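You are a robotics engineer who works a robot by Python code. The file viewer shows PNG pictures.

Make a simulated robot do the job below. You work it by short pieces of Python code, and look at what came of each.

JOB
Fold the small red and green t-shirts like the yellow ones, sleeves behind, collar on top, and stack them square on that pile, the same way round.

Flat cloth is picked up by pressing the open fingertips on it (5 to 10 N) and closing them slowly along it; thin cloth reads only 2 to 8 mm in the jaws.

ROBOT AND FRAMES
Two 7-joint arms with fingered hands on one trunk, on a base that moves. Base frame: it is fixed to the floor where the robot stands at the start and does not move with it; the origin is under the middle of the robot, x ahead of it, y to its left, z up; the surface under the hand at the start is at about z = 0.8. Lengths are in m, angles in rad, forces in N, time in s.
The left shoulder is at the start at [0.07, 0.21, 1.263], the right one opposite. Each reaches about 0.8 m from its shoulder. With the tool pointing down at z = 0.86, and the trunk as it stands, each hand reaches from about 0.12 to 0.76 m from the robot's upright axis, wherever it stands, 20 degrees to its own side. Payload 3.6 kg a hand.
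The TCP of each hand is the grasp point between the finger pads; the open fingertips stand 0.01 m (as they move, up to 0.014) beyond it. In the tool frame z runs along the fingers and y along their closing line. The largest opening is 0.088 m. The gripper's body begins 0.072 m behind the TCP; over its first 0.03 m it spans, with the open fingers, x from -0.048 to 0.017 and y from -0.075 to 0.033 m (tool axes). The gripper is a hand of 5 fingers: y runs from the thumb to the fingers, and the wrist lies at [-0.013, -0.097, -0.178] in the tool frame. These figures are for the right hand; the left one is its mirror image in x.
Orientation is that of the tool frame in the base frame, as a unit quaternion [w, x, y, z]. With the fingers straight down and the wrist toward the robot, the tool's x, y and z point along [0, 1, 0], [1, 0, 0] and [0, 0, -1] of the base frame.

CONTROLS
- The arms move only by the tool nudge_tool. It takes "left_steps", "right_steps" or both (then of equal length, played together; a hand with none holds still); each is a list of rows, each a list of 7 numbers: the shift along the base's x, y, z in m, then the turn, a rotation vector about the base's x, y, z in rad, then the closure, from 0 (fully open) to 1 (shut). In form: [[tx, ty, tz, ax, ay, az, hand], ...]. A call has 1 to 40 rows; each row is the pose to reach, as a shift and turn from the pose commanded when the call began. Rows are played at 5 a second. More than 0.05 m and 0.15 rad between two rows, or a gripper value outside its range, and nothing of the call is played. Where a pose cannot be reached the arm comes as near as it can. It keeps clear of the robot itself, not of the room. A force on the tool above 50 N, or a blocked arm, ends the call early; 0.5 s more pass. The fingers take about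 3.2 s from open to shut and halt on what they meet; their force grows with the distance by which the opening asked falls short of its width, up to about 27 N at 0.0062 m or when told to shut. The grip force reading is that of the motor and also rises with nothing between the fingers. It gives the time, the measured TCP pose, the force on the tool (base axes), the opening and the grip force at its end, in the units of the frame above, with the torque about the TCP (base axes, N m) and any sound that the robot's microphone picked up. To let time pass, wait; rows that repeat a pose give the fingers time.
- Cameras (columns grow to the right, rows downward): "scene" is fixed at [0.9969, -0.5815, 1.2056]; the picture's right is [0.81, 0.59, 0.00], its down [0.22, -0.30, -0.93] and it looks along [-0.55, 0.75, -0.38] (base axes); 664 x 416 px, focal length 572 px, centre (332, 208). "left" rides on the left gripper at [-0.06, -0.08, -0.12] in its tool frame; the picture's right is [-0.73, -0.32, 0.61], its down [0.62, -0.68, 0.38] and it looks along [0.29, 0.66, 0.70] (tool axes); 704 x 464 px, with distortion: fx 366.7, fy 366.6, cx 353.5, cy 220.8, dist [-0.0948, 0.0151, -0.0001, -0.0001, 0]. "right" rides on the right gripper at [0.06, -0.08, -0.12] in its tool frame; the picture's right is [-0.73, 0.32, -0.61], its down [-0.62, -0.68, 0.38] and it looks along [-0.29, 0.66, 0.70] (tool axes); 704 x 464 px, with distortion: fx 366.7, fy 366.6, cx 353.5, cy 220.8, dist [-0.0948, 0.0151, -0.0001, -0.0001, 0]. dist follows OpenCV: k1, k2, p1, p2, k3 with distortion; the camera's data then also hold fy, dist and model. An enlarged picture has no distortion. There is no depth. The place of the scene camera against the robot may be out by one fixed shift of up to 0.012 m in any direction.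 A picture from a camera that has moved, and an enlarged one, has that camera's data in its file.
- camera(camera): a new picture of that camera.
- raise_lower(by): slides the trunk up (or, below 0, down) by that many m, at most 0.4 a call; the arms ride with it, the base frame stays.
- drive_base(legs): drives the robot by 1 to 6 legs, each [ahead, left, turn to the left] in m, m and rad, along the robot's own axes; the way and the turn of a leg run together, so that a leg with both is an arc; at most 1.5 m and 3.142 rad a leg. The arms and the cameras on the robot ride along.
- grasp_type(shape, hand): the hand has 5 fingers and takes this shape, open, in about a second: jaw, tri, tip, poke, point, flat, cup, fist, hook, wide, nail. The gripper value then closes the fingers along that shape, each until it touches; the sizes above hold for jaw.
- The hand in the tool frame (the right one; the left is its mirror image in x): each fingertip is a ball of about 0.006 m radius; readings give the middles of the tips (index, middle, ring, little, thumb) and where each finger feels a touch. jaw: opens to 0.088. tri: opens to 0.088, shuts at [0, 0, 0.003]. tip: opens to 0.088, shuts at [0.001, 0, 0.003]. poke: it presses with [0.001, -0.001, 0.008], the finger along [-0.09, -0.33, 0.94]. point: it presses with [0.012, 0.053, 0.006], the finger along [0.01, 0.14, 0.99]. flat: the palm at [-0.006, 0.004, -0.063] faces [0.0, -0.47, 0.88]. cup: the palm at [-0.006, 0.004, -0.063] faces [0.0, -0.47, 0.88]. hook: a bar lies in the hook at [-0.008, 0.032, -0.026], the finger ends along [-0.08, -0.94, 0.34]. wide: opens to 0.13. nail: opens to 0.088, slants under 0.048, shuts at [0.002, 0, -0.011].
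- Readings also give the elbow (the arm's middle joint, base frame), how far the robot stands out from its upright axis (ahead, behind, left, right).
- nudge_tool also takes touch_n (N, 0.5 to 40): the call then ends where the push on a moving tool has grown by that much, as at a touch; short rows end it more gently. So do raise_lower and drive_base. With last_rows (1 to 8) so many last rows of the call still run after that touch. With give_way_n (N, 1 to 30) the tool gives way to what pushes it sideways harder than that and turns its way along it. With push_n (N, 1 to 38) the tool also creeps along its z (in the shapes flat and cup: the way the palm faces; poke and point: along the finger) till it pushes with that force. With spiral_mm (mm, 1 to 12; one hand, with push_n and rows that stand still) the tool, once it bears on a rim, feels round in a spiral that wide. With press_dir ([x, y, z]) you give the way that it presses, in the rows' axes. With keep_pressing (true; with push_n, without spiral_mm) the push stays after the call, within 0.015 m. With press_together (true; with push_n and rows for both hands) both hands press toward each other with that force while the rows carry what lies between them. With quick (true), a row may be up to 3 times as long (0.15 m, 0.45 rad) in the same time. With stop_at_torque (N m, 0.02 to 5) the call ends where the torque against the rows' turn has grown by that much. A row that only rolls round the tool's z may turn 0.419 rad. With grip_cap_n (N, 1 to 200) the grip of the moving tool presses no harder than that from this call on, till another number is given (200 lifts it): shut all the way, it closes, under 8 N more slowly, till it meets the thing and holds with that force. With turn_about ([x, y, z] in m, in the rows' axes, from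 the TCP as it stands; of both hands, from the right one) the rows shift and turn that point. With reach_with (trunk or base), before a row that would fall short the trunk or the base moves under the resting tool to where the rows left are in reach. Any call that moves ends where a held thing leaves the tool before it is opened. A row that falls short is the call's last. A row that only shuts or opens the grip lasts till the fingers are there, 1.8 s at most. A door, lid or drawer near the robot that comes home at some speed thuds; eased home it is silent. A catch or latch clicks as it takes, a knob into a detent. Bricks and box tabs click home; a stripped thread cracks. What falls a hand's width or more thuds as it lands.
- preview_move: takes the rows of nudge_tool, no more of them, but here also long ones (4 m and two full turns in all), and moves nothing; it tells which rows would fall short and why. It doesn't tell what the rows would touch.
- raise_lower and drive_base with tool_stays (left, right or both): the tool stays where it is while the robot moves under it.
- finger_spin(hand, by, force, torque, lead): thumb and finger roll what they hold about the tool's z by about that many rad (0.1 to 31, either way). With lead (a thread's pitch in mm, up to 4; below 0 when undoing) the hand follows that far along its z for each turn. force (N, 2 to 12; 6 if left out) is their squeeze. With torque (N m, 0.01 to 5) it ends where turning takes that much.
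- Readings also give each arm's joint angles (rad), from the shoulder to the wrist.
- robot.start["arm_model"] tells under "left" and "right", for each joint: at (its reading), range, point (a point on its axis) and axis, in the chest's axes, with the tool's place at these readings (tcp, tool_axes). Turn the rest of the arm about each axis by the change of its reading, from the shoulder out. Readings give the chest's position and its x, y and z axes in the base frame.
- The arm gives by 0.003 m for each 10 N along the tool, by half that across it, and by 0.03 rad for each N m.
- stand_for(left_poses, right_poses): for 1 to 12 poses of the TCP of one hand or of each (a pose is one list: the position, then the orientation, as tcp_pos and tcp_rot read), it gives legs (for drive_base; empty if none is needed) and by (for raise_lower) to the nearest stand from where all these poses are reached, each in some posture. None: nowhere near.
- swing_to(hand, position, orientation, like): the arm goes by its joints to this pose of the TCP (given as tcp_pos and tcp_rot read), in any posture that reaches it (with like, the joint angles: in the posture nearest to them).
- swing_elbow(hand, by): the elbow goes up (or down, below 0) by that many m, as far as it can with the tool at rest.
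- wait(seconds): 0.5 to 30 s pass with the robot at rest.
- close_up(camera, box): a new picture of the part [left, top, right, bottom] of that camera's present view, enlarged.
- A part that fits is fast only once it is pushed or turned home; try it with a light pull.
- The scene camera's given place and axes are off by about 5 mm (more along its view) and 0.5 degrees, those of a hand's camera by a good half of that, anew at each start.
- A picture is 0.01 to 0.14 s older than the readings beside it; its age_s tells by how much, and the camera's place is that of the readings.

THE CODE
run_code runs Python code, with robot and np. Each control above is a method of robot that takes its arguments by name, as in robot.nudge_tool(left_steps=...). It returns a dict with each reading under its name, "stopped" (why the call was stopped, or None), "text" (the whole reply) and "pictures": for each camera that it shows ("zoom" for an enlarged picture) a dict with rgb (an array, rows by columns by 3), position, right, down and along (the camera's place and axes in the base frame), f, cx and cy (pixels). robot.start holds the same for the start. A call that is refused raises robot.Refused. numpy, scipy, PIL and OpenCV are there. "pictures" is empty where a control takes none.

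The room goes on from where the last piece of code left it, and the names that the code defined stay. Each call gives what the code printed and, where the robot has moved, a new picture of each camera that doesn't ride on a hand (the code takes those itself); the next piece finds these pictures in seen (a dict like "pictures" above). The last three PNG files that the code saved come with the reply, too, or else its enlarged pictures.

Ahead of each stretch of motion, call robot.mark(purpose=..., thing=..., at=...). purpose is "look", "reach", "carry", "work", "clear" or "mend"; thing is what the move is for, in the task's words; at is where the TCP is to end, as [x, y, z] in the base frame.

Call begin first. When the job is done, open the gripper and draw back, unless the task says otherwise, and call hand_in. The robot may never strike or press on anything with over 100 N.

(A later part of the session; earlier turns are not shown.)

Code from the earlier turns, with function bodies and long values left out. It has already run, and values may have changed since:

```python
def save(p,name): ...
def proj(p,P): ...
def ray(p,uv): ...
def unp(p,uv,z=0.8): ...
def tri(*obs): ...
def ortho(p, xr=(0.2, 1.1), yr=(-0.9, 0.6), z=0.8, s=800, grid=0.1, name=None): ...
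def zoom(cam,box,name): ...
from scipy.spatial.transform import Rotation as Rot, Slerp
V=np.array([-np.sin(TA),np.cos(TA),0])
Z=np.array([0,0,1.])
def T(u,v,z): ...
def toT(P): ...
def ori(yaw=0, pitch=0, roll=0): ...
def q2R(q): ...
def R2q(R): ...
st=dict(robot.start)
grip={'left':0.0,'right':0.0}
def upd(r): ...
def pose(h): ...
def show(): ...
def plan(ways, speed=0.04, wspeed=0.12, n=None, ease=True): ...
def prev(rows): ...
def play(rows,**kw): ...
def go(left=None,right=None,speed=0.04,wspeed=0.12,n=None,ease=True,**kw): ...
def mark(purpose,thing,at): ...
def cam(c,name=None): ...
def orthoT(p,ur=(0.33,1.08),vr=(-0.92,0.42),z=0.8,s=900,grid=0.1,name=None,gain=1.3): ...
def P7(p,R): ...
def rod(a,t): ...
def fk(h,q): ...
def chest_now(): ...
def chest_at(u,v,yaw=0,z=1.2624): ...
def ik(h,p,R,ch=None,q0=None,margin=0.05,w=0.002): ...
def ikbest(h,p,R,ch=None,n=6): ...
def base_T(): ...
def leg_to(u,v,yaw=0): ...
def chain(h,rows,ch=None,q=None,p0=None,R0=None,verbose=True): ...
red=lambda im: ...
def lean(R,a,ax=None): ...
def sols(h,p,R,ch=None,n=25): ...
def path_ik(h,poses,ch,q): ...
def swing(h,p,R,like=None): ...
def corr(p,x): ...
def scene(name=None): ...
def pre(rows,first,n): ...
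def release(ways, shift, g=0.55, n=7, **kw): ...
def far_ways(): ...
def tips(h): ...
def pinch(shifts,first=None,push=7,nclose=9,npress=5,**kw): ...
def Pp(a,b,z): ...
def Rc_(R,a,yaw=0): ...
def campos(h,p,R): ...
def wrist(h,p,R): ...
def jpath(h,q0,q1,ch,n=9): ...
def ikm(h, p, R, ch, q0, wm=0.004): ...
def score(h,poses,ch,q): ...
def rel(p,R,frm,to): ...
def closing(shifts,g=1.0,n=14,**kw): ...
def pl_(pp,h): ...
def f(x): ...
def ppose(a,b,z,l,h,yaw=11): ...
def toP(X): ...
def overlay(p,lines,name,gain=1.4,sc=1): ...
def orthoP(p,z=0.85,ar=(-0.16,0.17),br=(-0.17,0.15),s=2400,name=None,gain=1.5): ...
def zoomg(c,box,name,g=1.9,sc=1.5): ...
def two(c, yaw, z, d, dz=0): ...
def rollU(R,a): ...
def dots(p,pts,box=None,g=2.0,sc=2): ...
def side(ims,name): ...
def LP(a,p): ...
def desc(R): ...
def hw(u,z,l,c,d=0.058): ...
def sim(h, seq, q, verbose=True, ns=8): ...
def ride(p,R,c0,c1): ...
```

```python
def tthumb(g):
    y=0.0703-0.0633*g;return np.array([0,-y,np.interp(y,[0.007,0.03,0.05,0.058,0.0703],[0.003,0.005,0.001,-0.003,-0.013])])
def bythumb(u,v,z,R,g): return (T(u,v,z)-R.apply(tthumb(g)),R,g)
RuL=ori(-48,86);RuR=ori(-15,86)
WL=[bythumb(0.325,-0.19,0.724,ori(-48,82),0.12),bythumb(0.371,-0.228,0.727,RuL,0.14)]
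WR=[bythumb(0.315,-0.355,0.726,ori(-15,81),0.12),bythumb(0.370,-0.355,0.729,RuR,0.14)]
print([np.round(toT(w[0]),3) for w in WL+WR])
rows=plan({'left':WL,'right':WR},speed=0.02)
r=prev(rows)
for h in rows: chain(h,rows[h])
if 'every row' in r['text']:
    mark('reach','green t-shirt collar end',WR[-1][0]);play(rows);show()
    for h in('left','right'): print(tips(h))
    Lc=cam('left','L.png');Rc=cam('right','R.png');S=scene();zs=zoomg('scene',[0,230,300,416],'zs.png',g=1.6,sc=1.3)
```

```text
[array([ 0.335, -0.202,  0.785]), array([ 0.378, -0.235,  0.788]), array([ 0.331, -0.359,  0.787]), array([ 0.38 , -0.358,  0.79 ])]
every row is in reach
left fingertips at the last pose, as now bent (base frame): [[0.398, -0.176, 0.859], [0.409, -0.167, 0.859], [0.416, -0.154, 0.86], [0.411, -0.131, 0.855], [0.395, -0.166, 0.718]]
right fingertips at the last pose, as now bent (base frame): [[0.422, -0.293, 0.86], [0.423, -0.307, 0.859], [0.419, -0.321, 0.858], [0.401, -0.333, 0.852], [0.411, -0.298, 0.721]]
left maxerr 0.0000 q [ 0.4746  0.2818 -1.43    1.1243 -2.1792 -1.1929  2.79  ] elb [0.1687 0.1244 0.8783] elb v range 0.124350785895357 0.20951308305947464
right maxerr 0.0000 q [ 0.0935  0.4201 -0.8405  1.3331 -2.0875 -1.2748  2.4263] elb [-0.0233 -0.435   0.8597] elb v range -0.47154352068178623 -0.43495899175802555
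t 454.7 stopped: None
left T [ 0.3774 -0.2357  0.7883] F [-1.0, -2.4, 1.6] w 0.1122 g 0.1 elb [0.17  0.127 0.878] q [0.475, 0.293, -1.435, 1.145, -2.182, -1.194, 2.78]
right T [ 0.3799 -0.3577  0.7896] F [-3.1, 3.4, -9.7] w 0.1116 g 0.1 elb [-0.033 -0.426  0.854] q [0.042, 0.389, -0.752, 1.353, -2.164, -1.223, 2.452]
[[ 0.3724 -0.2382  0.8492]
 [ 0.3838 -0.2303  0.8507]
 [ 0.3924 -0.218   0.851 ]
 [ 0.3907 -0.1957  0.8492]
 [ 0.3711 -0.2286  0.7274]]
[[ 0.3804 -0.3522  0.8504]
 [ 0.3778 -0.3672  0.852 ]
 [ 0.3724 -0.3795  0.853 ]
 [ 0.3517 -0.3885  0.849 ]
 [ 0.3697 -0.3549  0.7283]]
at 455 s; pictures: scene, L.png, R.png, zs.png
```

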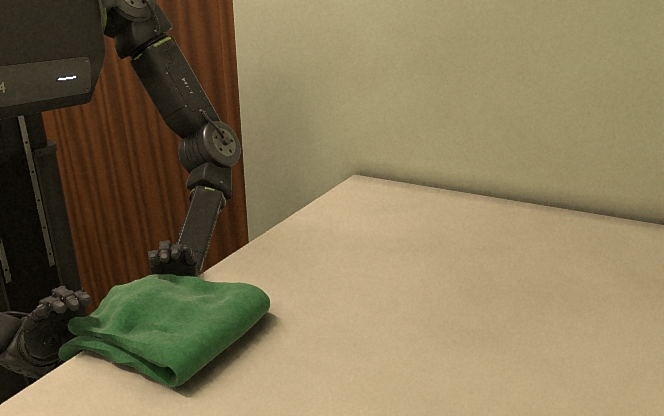

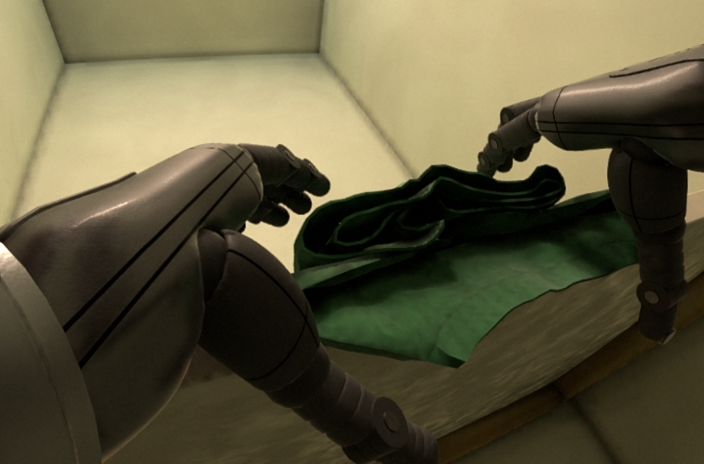

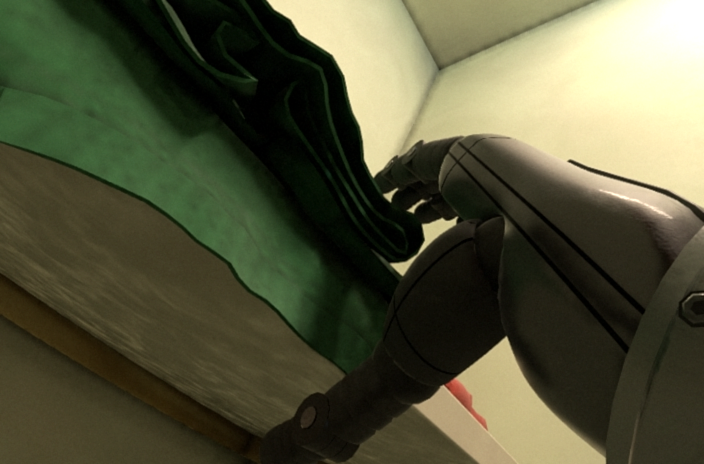

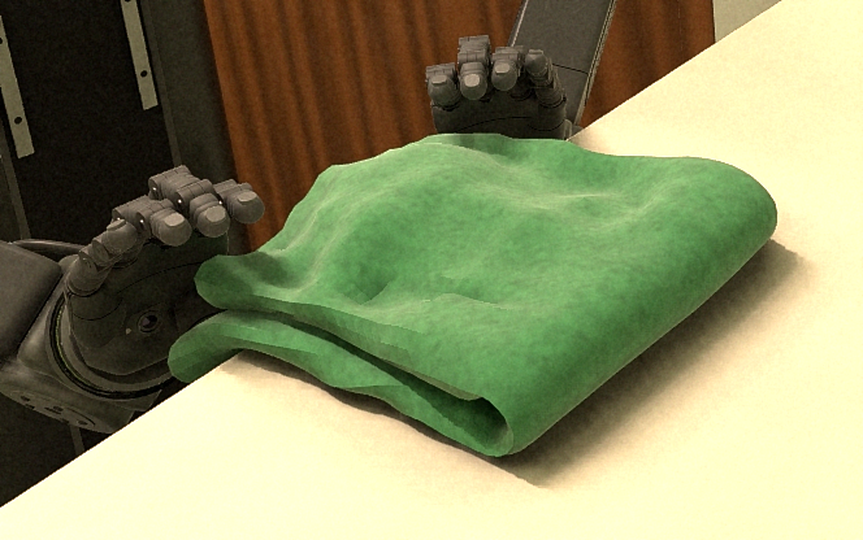

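```python
WL=[bythumb(0.366,-0.229,0.750,RuL,0.32),bythumb(0.352,-0.229,0.774,RuL,0.51),bythumb(0.351,-0.229,0.787,ori(-48,84),0.62)]
WR=[bythumb(0.362,-0.354,0.752,RuR,0.32),bythumb(0.349,-0.353,0.775,RuR,0.51),bythumb(0.349,-0.352,0.787,ori(-15,84),0.62)]
rows=plan({'left':WL,'right':WR},n=15,ease=False)
print(np.round(rows['left'][:,6],2))
r=prev(rows)
if 'every row' in r['text']:
    mark('reach','green t-shirt collar end',WR[-1][0]);play(rows);show()
    for h in('left','right'): print(tips(h)[[0,1,4]])
    Lc=cam('left','L.png');Rc=cam('right','R.png');S=scene();zs=zoomg('scene',[0,230,300,416],'zs.png',g=1.6,sc=1.3)
```

```text
[0.17 0.2  0.23 0.27 0.3  0.33 0.36 0.39 0.43 0.46 0.49 0.52 0.56 0.59 0.62]
every row is in reach
left fingertips at the last pose, as now bent (base frame): [[0.378, -0.179, 0.879], [0.388, -0.169, 0.88], [0.394, -0.156, 0.881], [0.389, -0.133, 0.879], [0.371, -0.167, 0.757]]
right fingertips at the last pose, as now bent (base frame): [[0.397, -0.292, 0.88], [0.396, -0.306, 0.88], [0.392, -0.32, 0.882], [0.373, -0.331, 0.879], [0.383, -0.295, 0.757]]
t 458.2 stopped: None
left T [ 0.3502 -0.2279  0.8176] F [-1.2, -2.0, 1.8] w 0.0507 g 0.0 elb [0.16  0.166 0.88 ] q [0.426, 0.415, -1.412, 1.44, -2.122, -1.073, 2.618]
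right T [ 0.3478 -0.352   0.818 ] F [-2.5, 3.4, -9.8] w 0.0513 g 0.1 elb [-0.07  -0.441  0.861] q [-0.08, 0.463, -0.726, 1.606, -2.112, -1.166, 2.311]
[[ 0.3521 -0.2368  0.8485]
 [ 0.3615 -0.2261  0.8483]
 [ 0.3503 -0.2277  0.7855]]
[[ 0.3563 -0.3487  0.8528]
 [ 0.3509 -0.3618  0.8473]
 [ 0.3473 -0.3524  0.7886]]
at 458 s; pictures: scene, L.png, R.png, zs.png
```

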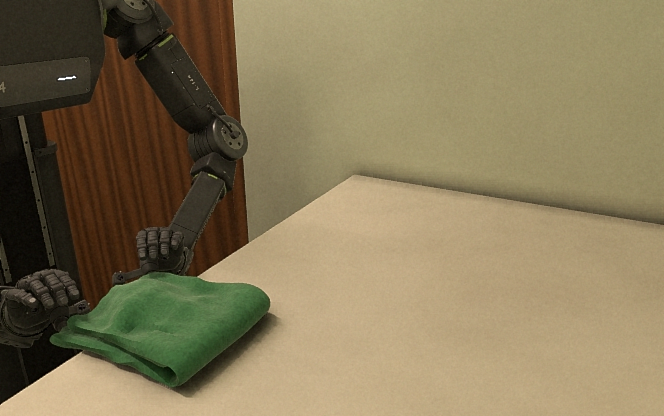

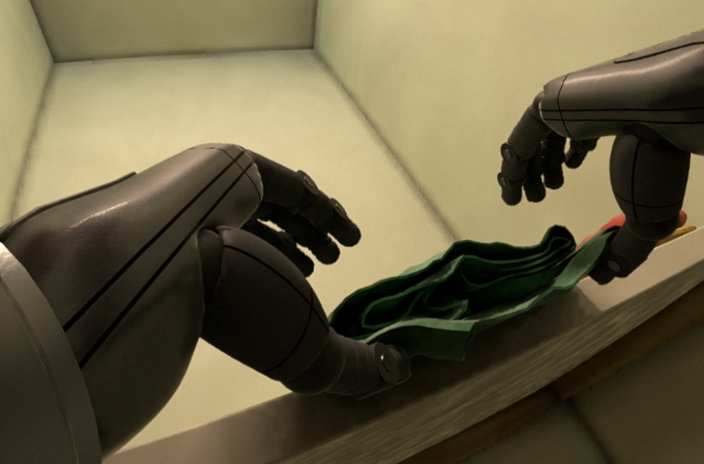

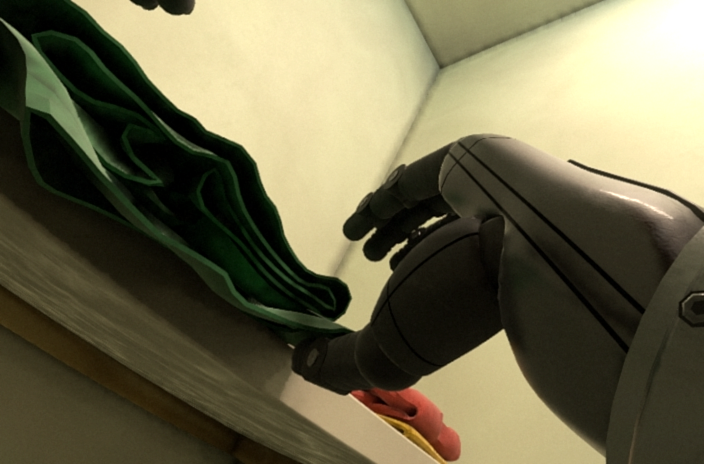

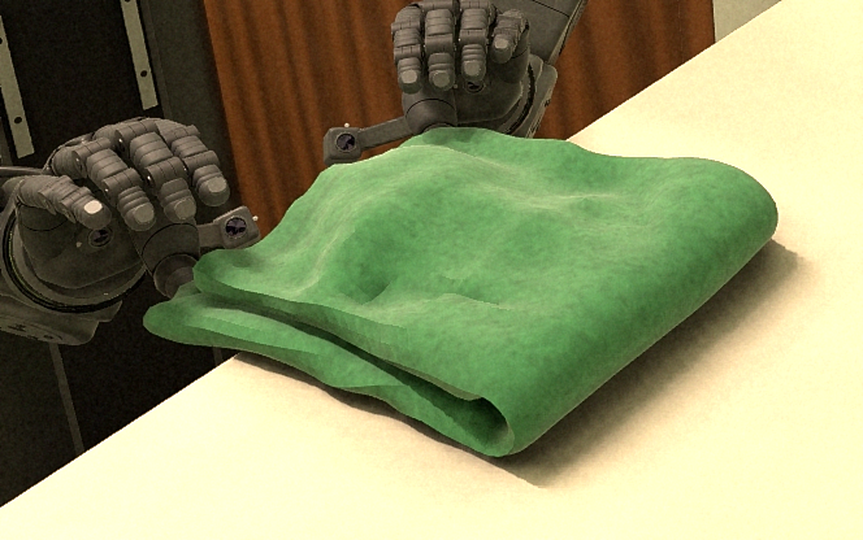

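```python
RgL=ori(-48,78);RgR=ori(-15,78)
WL=[bythumb(0.367,-0.232,0.785,ori(-48,81),0.62),bythumb(0.369,-0.233,0.793,RgL,0.8),bythumb(0.369,-0.233,0.802,RgL,1.0)]
WR=[bythumb(0.368,-0.348,0.785,ori(-15,81),0.62),bythumb(0.370,-0.347,0.793,RgR,0.8),bythumb(0.370,-0.347,0.802,RgR,1.0)]
def rowsfrom(h,W,ns):
    p0,R0=pose(h);a=(p0,R0,grip[h]);out=[]
    for b,n in zip(W,ns):
        sl=Slerp([0,1],Rot.concatenate([a[1],b[1]]))
        for s in np.arange(1,n+1)/n: out.append(np.r_[a[0]+(b[0]-a[0])*s-p0,(sl(s)*R0.inv()).as_rotvec(),a[2]+(b[2]-a[2])*s])
        a=b
    return np.array(out)
rows={'left':rowsfrom('left',WL+[WL[-1]],[4,5,6,2]),'right':rowsfrom('right',WR+[WR[-1]],[4,5,6,2])}
r=prev(rows)
if 'every row' in r['text']:
    mark('reach','green t-shirt collar end',WR[-1][0]);play(rows);show()
    for h in('left','right'): print(tips(h)[[0,1,2,4]])
    print(st['text'][:2500])
    Lc=cam('left','L.png');Rc=cam('right','R.png');S=scene();zs=zoomg('scene',[0,230,300,416],'zs.png',g=1.6,sc=1.3)
```

```text
every row is in reach
left fingertips at the last pose, as now bent (base frame): [[0.403, -0.186, 0.839], [0.411, -0.174, 0.839], [0.418, -0.162, 0.84], [0.419, -0.146, 0.844], [0.395, -0.173, 0.778]]
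right fingertips at the last pose, as now bent (base frame): [[0.426, -0.285, 0.84], [0.423, -0.299, 0.839], [0.419, -0.312, 0.84], [0.408, -0.324, 0.843], [0.41, -0.288, 0.779]]
t 462.8 stopped: None
left T [ 0.3682 -0.2316  0.8102] F [-1.3, -2.1, 3.5] w 0.0036 g 27.3 elb [0.167 0.169 0.885] q [0.447, 0.433, -1.389, 1.468, -2.04, -0.946, 2.588]
right T [ 0.368  -0.3463  0.8104] F [-2.3, 3.2, -8.8] w 0.0057 g 27.1 elb [-0.064 -0.436  0.858] q [-0.065, 0.44, -0.707, 1.63, -2.014, -1.042, 2.238]
[[ 0.3677 -0.2397  0.8178]
 [ 0.3773 -0.2293  0.8174]
 [ 0.3868 -0.2171  0.8145]
 [ 0.3666 -0.2335  0.804 ]]
[[ 0.3757 -0.3427  0.8218]
 [ 0.3715 -0.3558  0.8196]
 [ 0.3632 -0.3689  0.8132]
 [ 0.3678 -0.343   0.8063]]
time_s: 462.8
left_tcp_pos: [0.3981, -0.1753, 0.8102]
left_tcp_rot: [0.57, 0.703, 0.331, 0.267]
left_ft_force: [-1.3, -2.1, 3.5]
left_mean force: [-1.43, -2.12, 3.19]
left_torque: [0.12, 0.22, 0.26]
left_width: 0.0036
left_grip_force: 27.3
left_shape: wide
left_fingertips: [[-0.0059, 0.0086, 0.004], [0.0083, 0.008, 0.0028], [0.0235, 0.0046, 0.0007], [0.0359, 0.0023, -0.0102], [-0.0025, -0.006, 0.0016]]
left_joint angles: [0.447, 0.433, -1.389, 1.468, -2.04, -0.946, 2.588]
left_elbow: [0.14, 0.192, 0.885]
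right_tcp_pos: [0.4146, -0.2888, 0.8104]
right_tcp_rot: [0.47, 0.579, 0.517, 0.419]
right_ft_force: [-2.3, 3.2, -8.8]
right_mean force: [-2.11, 3.3, -8.71]
right_torque: [0.08, -1.13, -0.6]
right_width: 0.0057
right_grip_force: 27.1
right_shape: wide
right_fingertips: [[0.0054, 0.0125, 0.0041], [-0.0083, 0.0102, 0.0038], [-0.0231, 0.003, 0.0006], [-0.0361, 0.005, -0.0108], [0.0031, -0.0042, -0.0001]]
right_joint angles: [-0.065, 0.44, -0.707, 1.63, -2.014, -1.042, 2.238]
right_elbow: [0.0, -0.441, 0.858]
left joints allow a turn about the tool's z of: [4.014, -3.142]
right joints allow a turn about the tool's z of: [2.094, -2.443]
trunk travel left (down, up): [-0.681, 0.259]
robot x, y, heading: [-0.0685, -0.1144, -0.021]
stands out: [0.5, 0.27, 0.38, 0.4]
chest position: [-0.0656, -0.1164, 1.1446]
chest axes: [[0.9998, -0.0215, -0.0014], [0.0215, 0.9998, 0.0002], [0.0014, -0.0003, 1.0]]
stops so far: 1
at 463 s; pictures: scene, L.png, R.png, zs.png
```

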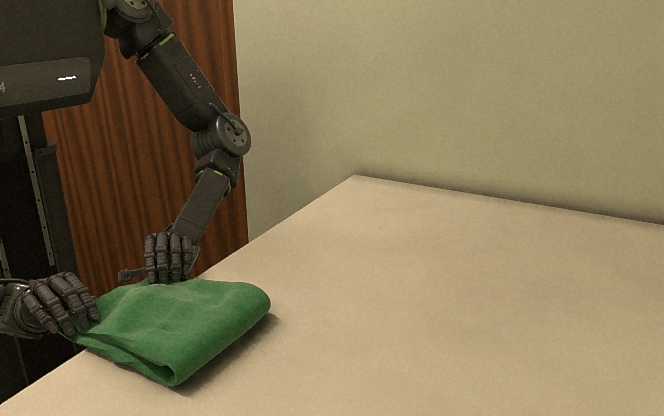

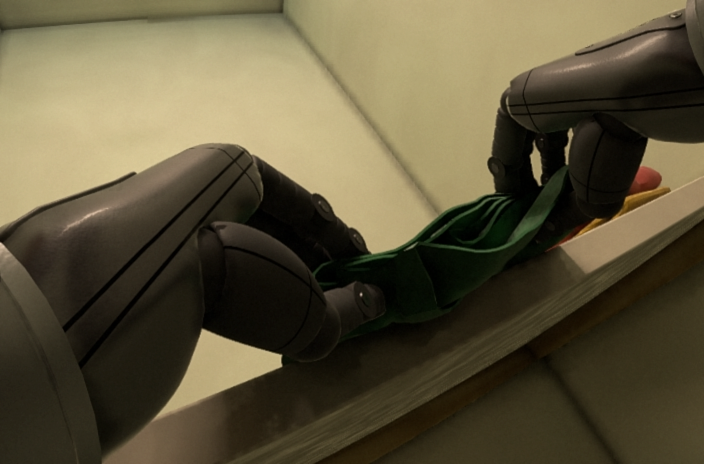

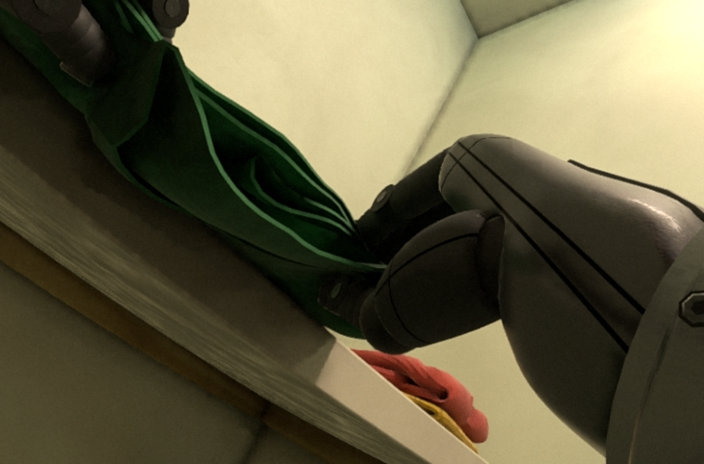

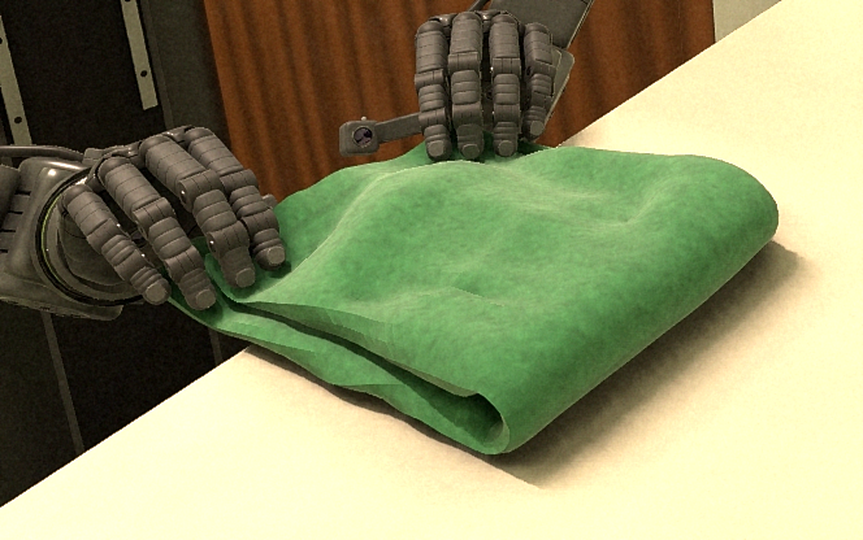

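```python
pL0,RgL2=pose('left');pR0,RgR2=pose('right')
rows=plan({'left':[(pL0+T(0.008,0,0.035),lean(RgL2,8),1),(pL0+T(0.04,0,0.07),lean(RgL2,24),1)],'right':[(pR0+T(0.008,0,0.035),lean(RgR2,8),1),(pR0+T(0.04,0,0.07),lean(RgR2,24),1)]},speed=0.014,wspeed=0.07)
r=prev(rows)
for h in rows: chain(h,rows[h])
if 'every row' in r['text']:
    mark('carry','green t-shirt',pR0+T(0.04,0,0.07));play(rows);show()
    Lc=cam('left','L.png');Rc=cam('right','R.png');S=scene();zs=zoomg('scene',[0,190,340,416],'zs.png',g=1.6,sc=1.3)
```

```text
every row is in reach
left fingertips at the last pose, as now bent (base frame): [[0.442, -0.177, 0.887], [0.448, -0.166, 0.883], [0.454, -0.153, 0.876], [0.454, -0.136, 0.876], [0.434, -0.171, 0.875]]
right fingertips at the last pose, as now bent (base frame): [[0.465, -0.278, 0.887], [0.463, -0.291, 0.886], [0.454, -0.305, 0.885], [0.445, -0.317, 0.894], [0.452, -0.28, 0.876]]
left maxerr 0.0000 q [ 0.4865  0.5253 -1.1769  1.844  -1.2086 -0.5703  2.1323] elb [0.1796 0.1965 0.9036] elb v range 0.1710855532898933 0.19651110951049075
right maxerr 0.0000 q [ 0.0203  0.4702 -0.5784  2.0721 -0.9782 -0.807   1.1773] elb [-0.0421 -0.4515  0.8647] elb v range -0.45148654772984526 -0.43635264437070026
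t 465.2 stopped: None
left T [ 0.4081 -0.2311  0.88  ] F [-0.5, -1.7, 1.2] w 0.0024 g 26.7 elb [0.167 0.194 0.894] q [0.421, 0.508, -1.098, 1.861, -1.199, -0.517, 2.066]
right T [ 0.4082 -0.346   0.8803] F [-2.2, 2.5, -5.7] w 0.0048 g 27.7 elb [-0.055 -0.423  0.853] q [-0.051, 0.372, -0.476, 2.084, -0.967, -0.707, 1.075]
at 466 s; pictures: scene, L.png, R.png, zs.png
```

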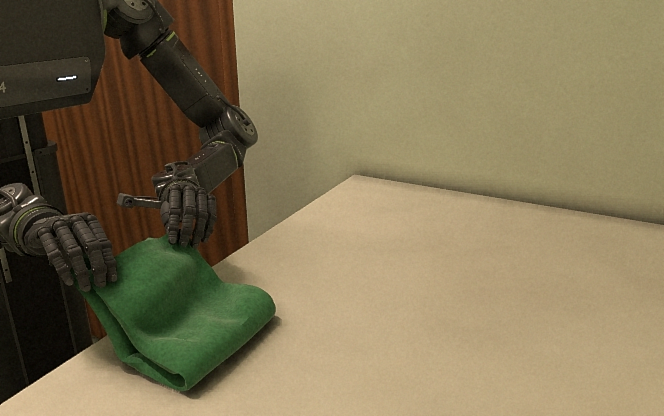

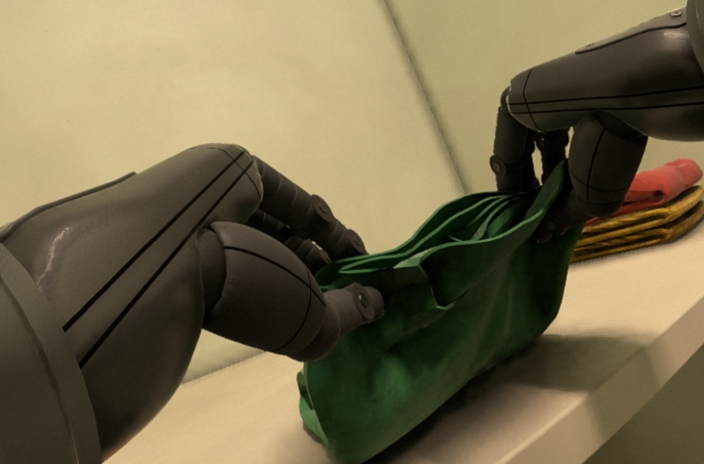

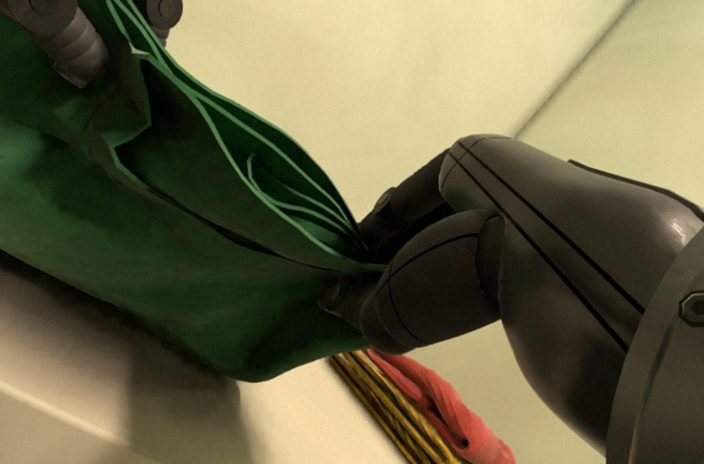

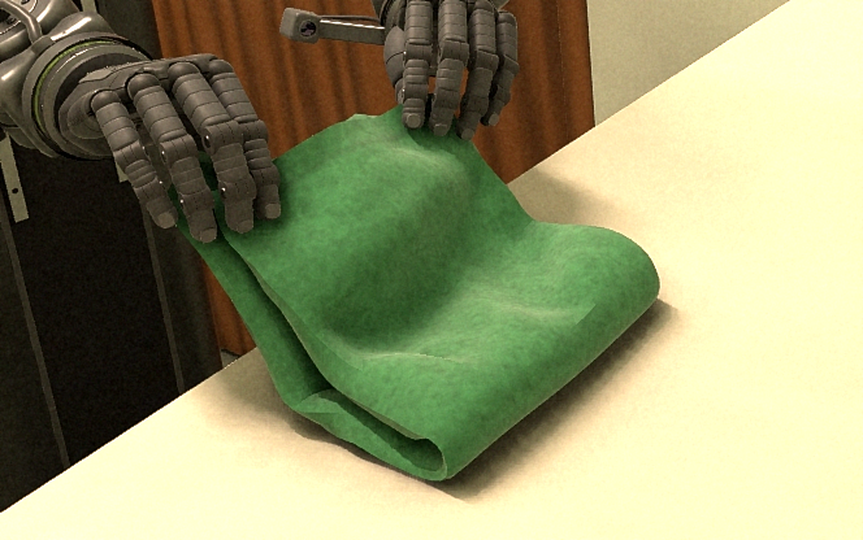

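```python
mark('carry','green t-shirt',pose('right')[0]+Z*0.245)
upd(robot.raise_lower(by=0.245));show();print(toT(chest_now()[0]))
Lc=cam('left','L.png');Rc=cam('right','R.png');S=scene();zs=zoomg('scene',[0,0,340,300],'zs.png',g=1.8,sc=1.3)
```

```text
t 469.1 stopped: None
left T [ 0.4079 -0.2314  1.1238] F [-0.2, -1.9, 0.8] w 0.0012 g 26.8 elb [0.165 0.193 1.138] q [0.412, 0.504, -1.093, 1.859, -1.206, -0.513, 2.066]
right T [ 0.4085 -0.3461  1.1235] F [-1.7, 2.3, -5.6] w 0.0048 g 27.3 elb [-0.055 -0.422  1.098] q [-0.054, 0.368, -0.473, 2.082, -0.96, -0.705, 1.061]
[-0.0809 -0.1055  1.3899]
at 470 s; pictures: scene, L.png, R.png, zs.png
```

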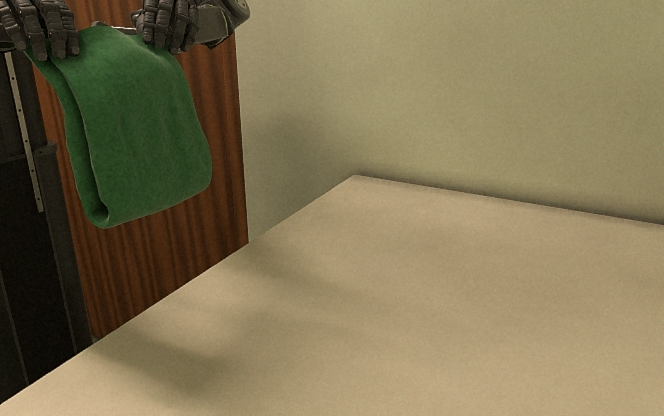

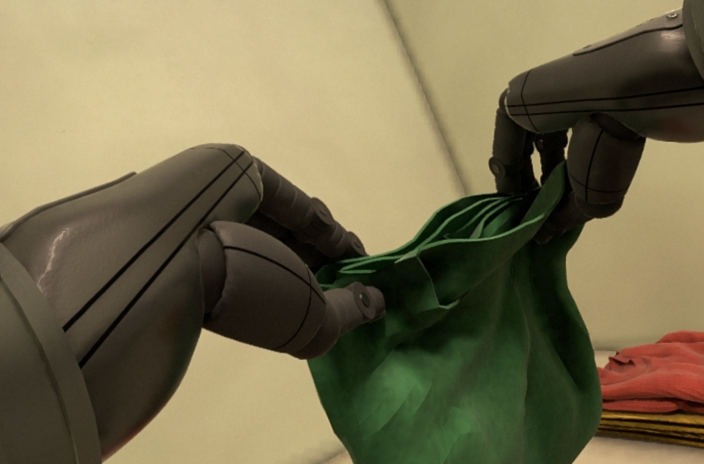

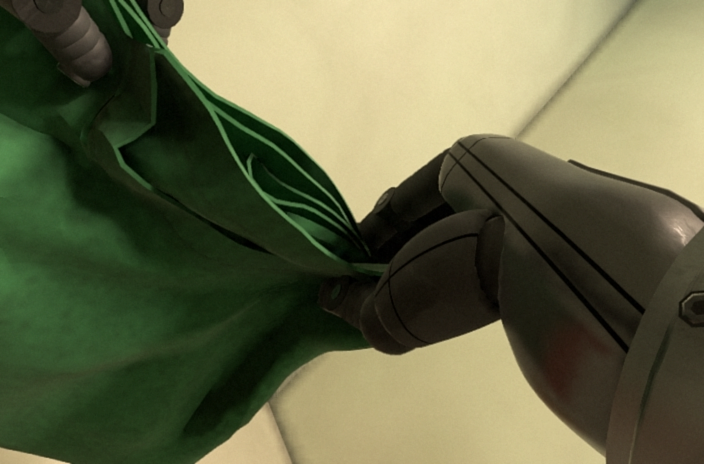

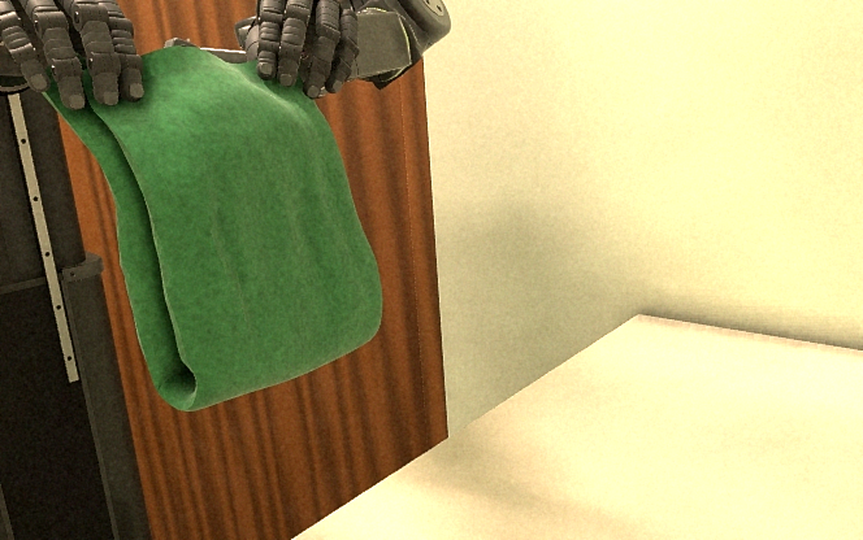

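```python
def atv(p,uv,v):
    d=ray(p,uv)[0];o=np.array(p['position']);t=(v-o@V)/(d@V);return toT(o+d*t)
for v_ in(-0.365,-0.375,-0.385): print('R bottom',atv(zs,(186,409),v_))
for v_ in(-0.205,-0.215): print('L bottom',atv(zs,(372,338),v_))
print(toP(Pp(0,0,0.8)),toT(Pp(0,0,0.8)))
def gp(a,b,z,l,h,yaw=10.5): return (Pp(a,b+(0.0575 if h=='left' else -0.0575),z),Rc_(RgL2 if h=='left' else RgR2,l,yaw),1)
cnow=(*base_T(),toT(chest_now()[0])[2])
path=[(-0.10,1.09,50),(-0.104,1.035,55),(-0.07,1.025,63),(-0.025,1.002,75),(0.012,0.972,87),(0.034,0.935,97),(0.042,0.897,105)]
for cb in [(0.17,-0.35,-15,1.39),(0.19,-0.34,-18,1.39),(0.17,-0.35,-10,1.39)]:
  print(cb)
  for h in('left','right'):
    p,R=pose(h);p1,R1=ride(p,R,cnow,cb)
    seq=[(p1,R1,cb)]+[(*gp(a,0,z,l,h)[:2],cb) for a,z,l in path]
    print(np.round(toT(p1),3));sim(h,seq,st[h+'_joint angles'])
```

```text
R bottom [ 0.4477 -0.365   0.9645]
R bottom [ 0.4603 -0.375   0.971 ]
R bottom [ 0.473  -0.385   0.9775]
L bottom [ 0.4465 -0.205   0.9549]
L bottom [ 0.4553 -0.215   0.9596]
[0.  0.  0.8] [ 0.582 -0.688  0.8  ]
(0.17, -0.35, -15, 1.39)
[ 0.648 -0.524  1.124]
   l [ 0.473 -0.65   1.09 ] err 0.0000 dq 0.11 [ 0.13 -0.1  -1.28  1.71 -1.08 -1.09  1.76] elb [ 0.32 -0.23  1.09] -0.23 -0.09
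   l [ 0.469 -0.65   1.035] err 0.0000 dq 0.03 [ 0.15 -0.08 -1.31  1.58 -1.07 -1.06  1.95] elb [ 0.33 -0.23  1.09] -0.23 -0.23
   l [ 0.503 -0.644  1.025] err 0.0000 dq 0.03 [ 0.21 -0.04 -1.24  1.6  -0.86 -1.01  1.94] elb [ 0.35 -0.22  1.09] -0.23 -0.22
   l [ 0.547 -0.636  1.002] err 0.0000 dq 0.04 [ 0.28 -0.   -1.13  1.56 -0.55 -0.91  1.92] elb [ 0.38 -0.21  1.1 ] -0.22 -0.21
   l [ 0.583 -0.629  0.972] err 0.0000 dq 0.04 [ 0.36  0.03 -1.06  1.43 -0.24 -0.8   1.89] elb [ 0.4  -0.21  1.11] -0.21 -0.21
   l [ 0.605 -0.625  0.935] err 0.0000 dq 0.04 [ 0.44  0.02 -1.05  1.24  0.02 -0.66  1.85] elb [ 0.42 -0.22  1.12] -0.22 -0.21
   l [ 0.613 -0.624  0.897] err 0.0000 dq 0.04 [ 0.51 -0.01 -1.08  1.01  0.28 -0.51  1.77] elb [ 0.44 -0.23  1.13] -0.23 -0.22
[ 0.638 -0.638  1.124]
   r [ 0.494 -0.763  1.09 ] err 0.0000 dq 0.20 [-0.75  1.23  0.13  2.28 -0.28 -0.45  1.17] elb [ 0.06 -0.84  1.3 ] -0.84 -0.70
   r [ 0.49  -0.763  1.035] err 0.0000 dq 0.04 [-0.54  1.19 -0.15  2.16 -0.29 -0.45  1.1 ] elb [ 0.07 -0.83  1.27] -0.84 -0.83
   r [ 0.524 -0.757  1.025] err 0.0000 dq 0.06 [-0.08  1.2  -0.51  2.11  0.08 -0.61  0.81] elb [ 0.12 -0.84  1.26] -0.84 -0.84
   r [ 0.568 -0.749  1.002] err 0.0000 dq 0.06 [ 0.3   1.01 -0.74  1.93  0.41 -0.87  0.45] elb [ 0.19 -0.83  1.22] -0.84 -0.83
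   r [ 0.604 -0.742  0.972] err 0.0000 dq 0.04 [ 0.52  0.8  -0.85  1.67  0.53 -1.06  0.25] elb [ 0.25 -0.8   1.2 ] -0.83 -0.80
   r [ 0.626 -0.738  0.935] err 0.0000 dq 0.04 [ 0.72  0.66 -1.07  1.37  0.64 -1.1   0.19] elb [ 0.31 -0.78  1.21] -0.80 -0.78
   r [ 0.634 -0.737  0.897] err 0.0000 dq 0.05 [ 0.83  0.51 -1.22  1.06  0.75 -1.07  0.11] elb [ 0.35 -0.75  1.21] -0.78 -0.75
(0.19, -0.34, -18, 1.39)
[ 0.658 -0.539  1.124]
   l [ 0.473 -0.65   1.09 ] err 0.0000 dq 0.11 [ 0.08 -0.13 -1.26  1.71 -1.16 -1.11  1.76] elb [ 0.33 -0.23  1.09] -0.23 -0.10
   l [ 0.469 -0.65   1.035] err 0.0000 dq 0.03 [ 0.09 -0.11 -1.27  1.57 -1.14 -1.07  1.95] elb [ 0.33 -0.23  1.09] -0.23 -0.23
   l [ 0.503 -0.644  1.025] err 0.0000 dq 0.03 [ 0.16 -0.06 -1.22  1.61 -0.92 -1.05  1.95] elb [ 0.36 -0.22  1.09] -0.23 -0.22
   l [ 0.547 -0.636  1.002] err 0.0000 dq 0.04 [ 0.23 -0.01 -1.1   1.59 -0.62 -0.95  1.93] elb [ 0.39 -0.21  1.09] -0.22 -0.21
   l [ 0.583 -0.629  0.972] err 0.0000 dq 0.04 [ 0.3   0.03 -1.02  1.49 -0.32 -0.84  1.91] elb [ 0.41 -0.21  1.1 ] -0.21 -0.21
   l [ 0.605 -0.625  0.935] err 0.0000 dq 0.03 [ 0.37  0.04 -1.    1.31 -0.06 -0.71  1.88] elb [ 0.44 -0.21  1.11] -0.21 -0.21
   l [ 0.613 -0.624  0.897] err 0.0000 dq 0.03 [ 0.43  0.02 -1.02  1.11  0.16 -0.57  1.83] elb [ 0.45 -0.22  1.12] -0.22 -0.21
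[ 0.642 -0.652  1.124]
   r [ 0.494 -0.763  1.09 ] err 0.0000 dq 0.21 [-0.75  1.25  0.12  2.27 -0.3  -0.4   1.18] elb [ 0.06 -0.83  1.3 ] -0.83 -0.69
   r [ 0.49  -0.763  1.035] err 0.0000 dq 0.04 [-0.52  1.21 -0.17  2.16 -0.29 -0.41  1.1 ] elb [ 0.07 -0.82  1.28] -0.83 -0.82
   r [ 0.524 -0.757  1.025] err 0.0000 dq 0.07 [-0.05  1.21 -0.56  2.1   0.1  -0.57  0.78] elb [ 0.12 -0.83  1.27] -0.83 -0.83
   r [ 0.568 -0.749  1.002] err 0.0000 dq 0.06 [ 0.33  1.02 -0.78  1.94  0.43 -0.84  0.42] elb [ 0.18 -0.82  1.23] -0.83 -0.82
   r [ 0.604 -0.742  0.972] err 0.0000 dq 0.04 [ 0.54  0.8  -0.89  1.68  0.55 -1.05  0.23] elb [ 0.25 -0.8   1.2 ] -0.82 -0.80
   r [ 0.626 -0.738  0.935] err 0.0000 dq 0.04 [ 0.72  0.65 -1.08  1.39  0.64 -1.1   0.17] elb [ 0.31 -0.77  1.21] -0.79 -0.77
   r [ 0.634 -0.737  0.897] err 0.0000 dq 0.04 [ 0.83  0.51 -1.24  1.1   0.74 -1.08  0.1 ] elb [ 0.35 -0.75  1.21] -0.77 -0.75
(0.17, -0.35, -10, 1.39)
[ 0.661 -0.482  1.124]
   l [ 0.473 -0.65   1.09 ] err 0.0000 dq 0.12 [ 0.17 -0.14 -1.34  1.67 -1.05 -1.08  1.77] elb [ 0.32 -0.23  1.1 ] -0.23 -0.07
   l [ 0.469 -0.65   1.035] err 0.0000 dq 0.03 [ 0.21 -0.12 -1.4   1.53 -1.02 -1.07  1.98] elb [ 0.33 -0.23  1.1 ] -0.23 -0.23
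   l [ 0.503 -0.644  1.025] err 0.0000 dq 0.03 [ 0.31 -0.07 -1.37  1.55 -0.79 -1.04  2.  ] elb [ 0.36 -0.22  1.1 ] -0.23 -0.22
   l [ 0.547 -0.636  1.002] err 0.0000 dq 0.04 [ 0.38 -0.03 -1.27  1.49 -0.5  -0.92  1.99] elb [ 0.39 -0.21  1.11] -0.22 -0.21
   l [ 0.583 -0.629  0.972] err 0.0000 dq 0.04 [ 0.46 -0.02 -1.2   1.35 -0.2  -0.78  1.96] elb [ 0.41 -0.21  1.12] -0.21 -0.21
   l [ 0.605 -0.625  0.935] err 0.0000 dq 0.04 [ 0.53 -0.04 -1.2   1.14  0.07 -0.62  1.91] elb [ 0.43 -0.22  1.13] -0.22 -0.21
   l [ 0.613 -0.624  0.897] err 0.0000 dq 0.05 [ 0.61 -0.09 -1.27  0.89  0.36 -0.45  1.83] elb [ 0.44 -0.24  1.15] -0.24 -0.22
[ 0.661 -0.596  1.124]
   r [ 0.494 -0.763  1.09 ] err 0.0000 dq 0.20 [-0.98  1.06  0.38  2.31 -0.21 -0.39  1.03] elb [ 0.05 -0.82  1.29] -0.82 -0.70
   r [ 0.49  -0.763  1.035] err 0.0000 dq 0.08 [-0.8   0.98  0.18  2.19 -0.08 -0.39  0.77] elb [ 0.06 -0.8   1.25] -0.82 -0.80
   r [ 0.524 -0.757  1.025] err 0.0000 dq 0.05 [-0.48  1.13 -0.11  2.15  0.09 -0.59  0.73] elb [ 0.12 -0.83  1.26] -0.83 -0.81
   r [ 0.568 -0.749  1.002] err 0.0000 dq 0.07 [ 0.03  1.04 -0.46  1.98  0.4  -0.86  0.43] elb [ 0.19 -0.83  1.22] -0.84 -0.83
   r [ 0.604 -0.742  0.972] err 0.0000 dq 0.04 [ 0.33  0.85 -0.64  1.74  0.51 -1.08  0.23] elb [ 0.25 -0.8   1.19] -0.82 -0.80
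   r [ 0.626 -0.738  0.935] err 0.0000 dq 0.04 [ 0.6   0.76 -0.95  1.46  0.62 -1.11  0.21] elb [ 0.31 -0.79  1.2 ] -0.80 -0.79
   r [ 0.634 -0.737  0.897] err 0.0000 dq 0.04 [ 0.76  0.64 -1.17  1.17  0.74 -1.08  0.16] elb [ 0.36 -0.76  1.21] -0.78 -0.76
at 470 s; pictures: none, as the robot has not moved
```

```python
zl=zoomg('left',[280,190,500,350],'zl.png',g=2.6,sc=1.2);zr=zoomg('right',[20,0,240,160],'zr.png',g=2.6,sc=1.2)
upd(robot.wait(seconds=0.5));show();print(st['left_fingertips'],st.get('left_touch'))
path=[(-0.105,1.09,62),(-0.108,1.04,66),(-0.07,1.028,72),(-0.022,1.004,80),(0.018,0.972,89),(0.042,0.935,98),(0.05,0.897,105)]
res=[]
for bu in(0.06,0.10,0.14):
  for bv in(-0.28,-0.32,-0.36):
    for by in(-15,-28):
      cb=(bu,bv,by,1.39);o={}
      for h in('left','right'):
        p,R=pose(h);p1,R1=ride(p,R,cnow,cb)
        seq=[(p1,R1,cb)]+[(*gp(a,0,z,l,h)[:2],cb) for a,z,l in path[::2]]
        o[h]=sim(h,seq,st[h+'_joint angles'],verbose=False,ns=3)
      print(cb,'errL %.3f errR %.3f'%(max(x[0] for x in o['left']),max(x[0] for x in o['right'])),'elbR',np.round([x[2][1] for x in o['right']],2),'q4L %.2f'%o['left'][-1][1][3],'q6R',np.round([x[1][5] for x in o['right']],2))
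```

```text
t 473.7 stopped: None
left T [ 0.4078 -0.2315  1.1246] F [-0.5, -1.9, 1.0] w 0.0012 g 27.1 elb [0.165 0.194 1.138] q [0.414, 0.504, -1.093, 1.862, -1.203, -0.513, 2.065]
right T [ 0.4084 -0.3463  1.1243] F [-1.6, 2.3, -5.7] w 0.0048 g 26.7 elb [-0.055 -0.422  1.098] q [-0.052, 0.368, -0.473, 2.086, -0.958, -0.707, 1.059]
[[-0.0048, 0.0082, 0.004], [0.0071, 0.0067, 0.0033], [0.0235, 0.0004, 0.0009], [0.0356, 0.0008, -0.0096], [-0.002, -0.006, 0.0009]] [None, None, [0.0266, 0.0072, 0.0034], [0.0341, 0.003, -0.0061], None]
(0.06, -0.28, -15, 1.39) errL 0.052 errR 0.047 elbR [-0.79 -0.77 -0.68 -0.59] q4L 0.19 q6R [-0.53 -0.69 -0.88 -0.73]
(0.06, -0.28, -28, 1.39) errL 0.013 errR 0.082 elbR [-0.77 -0.74 -0.61 -0.59] q4L 0.20 q6R [-0.65 -0.73 -0.69 -0.65]
(0.06, -0.32, -15, 1.39) errL 0.030 errR 0.039 elbR [-0.82 -0.8  -0.72 -0.62] q4L 0.20 q6R [-0.66 -0.79 -0.95 -0.77]
(0.06, -0.32, -28, 1.39) errL 0.000 errR 0.073 elbR [-0.8  -0.77 -0.65 -0.61] q4L 0.53 q6R [-0.74 -0.81 -0.79 -0.69]
(0.06, -0.36, -15, 1.39) errL 0.010 errR 0.032 elbR [-0.85 -0.83 -0.75 -0.64] q4L 0.20 q6R [-0.79 -0.89 -1.02 -0.8 ]
(0.06, -0.36, -28, 1.39) errL 0.000 errR 0.067 elbR [-0.82 -0.8  -0.69 -0.63] q4L 0.81 q6R [-0.85 -0.9  -0.88 -0.72]
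(0.1, -0.28, -15, 1.39) errL 0.030 errR 0.021 elbR [-0.8  -0.78 -0.71 -0.6 ] q4L 0.20 q6R [-0.46 -0.66 -0.93 -0.79]
(0.1, -0.28, -28, 1.39) errL 0.000 errR 0.055 elbR [-0.77 -0.75 -0.67 -0.59] q4L 0.53 q6R [-0.62 -0.73 -0.86 -0.71]
(0.1, -0.32, -15, 1.39) errL 0.008 errR 0.012 elbR [-0.83 -0.81 -0.74 -0.62] q4L 0.21 q6R [-0.6  -0.77 -1.01 -0.83]
(0.1, -0.32, -28, 1.39) errL 0.000 errR 0.046 elbR [-0.8  -0.78 -0.71 -0.61] q4L 0.84 q6R [-0.72 -0.82 -0.93 -0.75]
(0.1, -0.36, -15, 1.39) errL 0.000 errR 0.005 elbR [-0.86 -0.84 -0.77 -0.64] q4L 0.62 q6R [-0.74 -0.88 -1.08 -0.87]
(0.1, -0.36, -28, 1.39) errL 0.000 errR 0.039 elbR [-0.83 -0.81 -0.73 -0.64] q4L 1.03 q6R [-0.83 -0.92 -1.   -0.79]
(0.14, -0.28, -15, 1.39) errL 0.010 errR 0.000 elbR [-0.8  -0.79 -0.73 -0.63] q4L 0.24 q6R [-0.37 -0.62 -0.97 -0.93]
(0.14, -0.28, -28, 1.39) errL 0.000 errR 0.028 elbR [-0.78 -0.76 -0.7  -0.59] q4L 0.81 q6R [-0.57 -0.72 -0.92 -0.77]
(0.14, -0.32, -15, 1.39) errL 0.000 errR 0.000 elbR [-0.84 -0.82 -0.76 -0.67] q4L 0.62 q6R [-0.52 -0.73 -1.04 -1.02]
(0.14, -0.32, -28, 1.39) errL 0.000 errR 0.019 elbR [-0.81 -0.79 -0.73 -0.62] q4L 1.03 q6R [-0.68 -0.82 -1.   -0.81]
(0.14, -0.36, -15, 1.39) errL 0.000 errR 0.000 elbR [-0.87 -0.85 -0.79 -0.71] q4L 0.89 q6R [-0.68 -0.85 -1.11 -1.07]
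(0.14, -0.36, -28, 1.39) errL 0.000 errR 0.012 elbR [-0.84 -0.82 -0.76 -0.64] q4L 1.19 q6R [-0.8  -0.92 -1.07 -0.85]
at 474 s; pictures: scene, zl.png, zr.png
```

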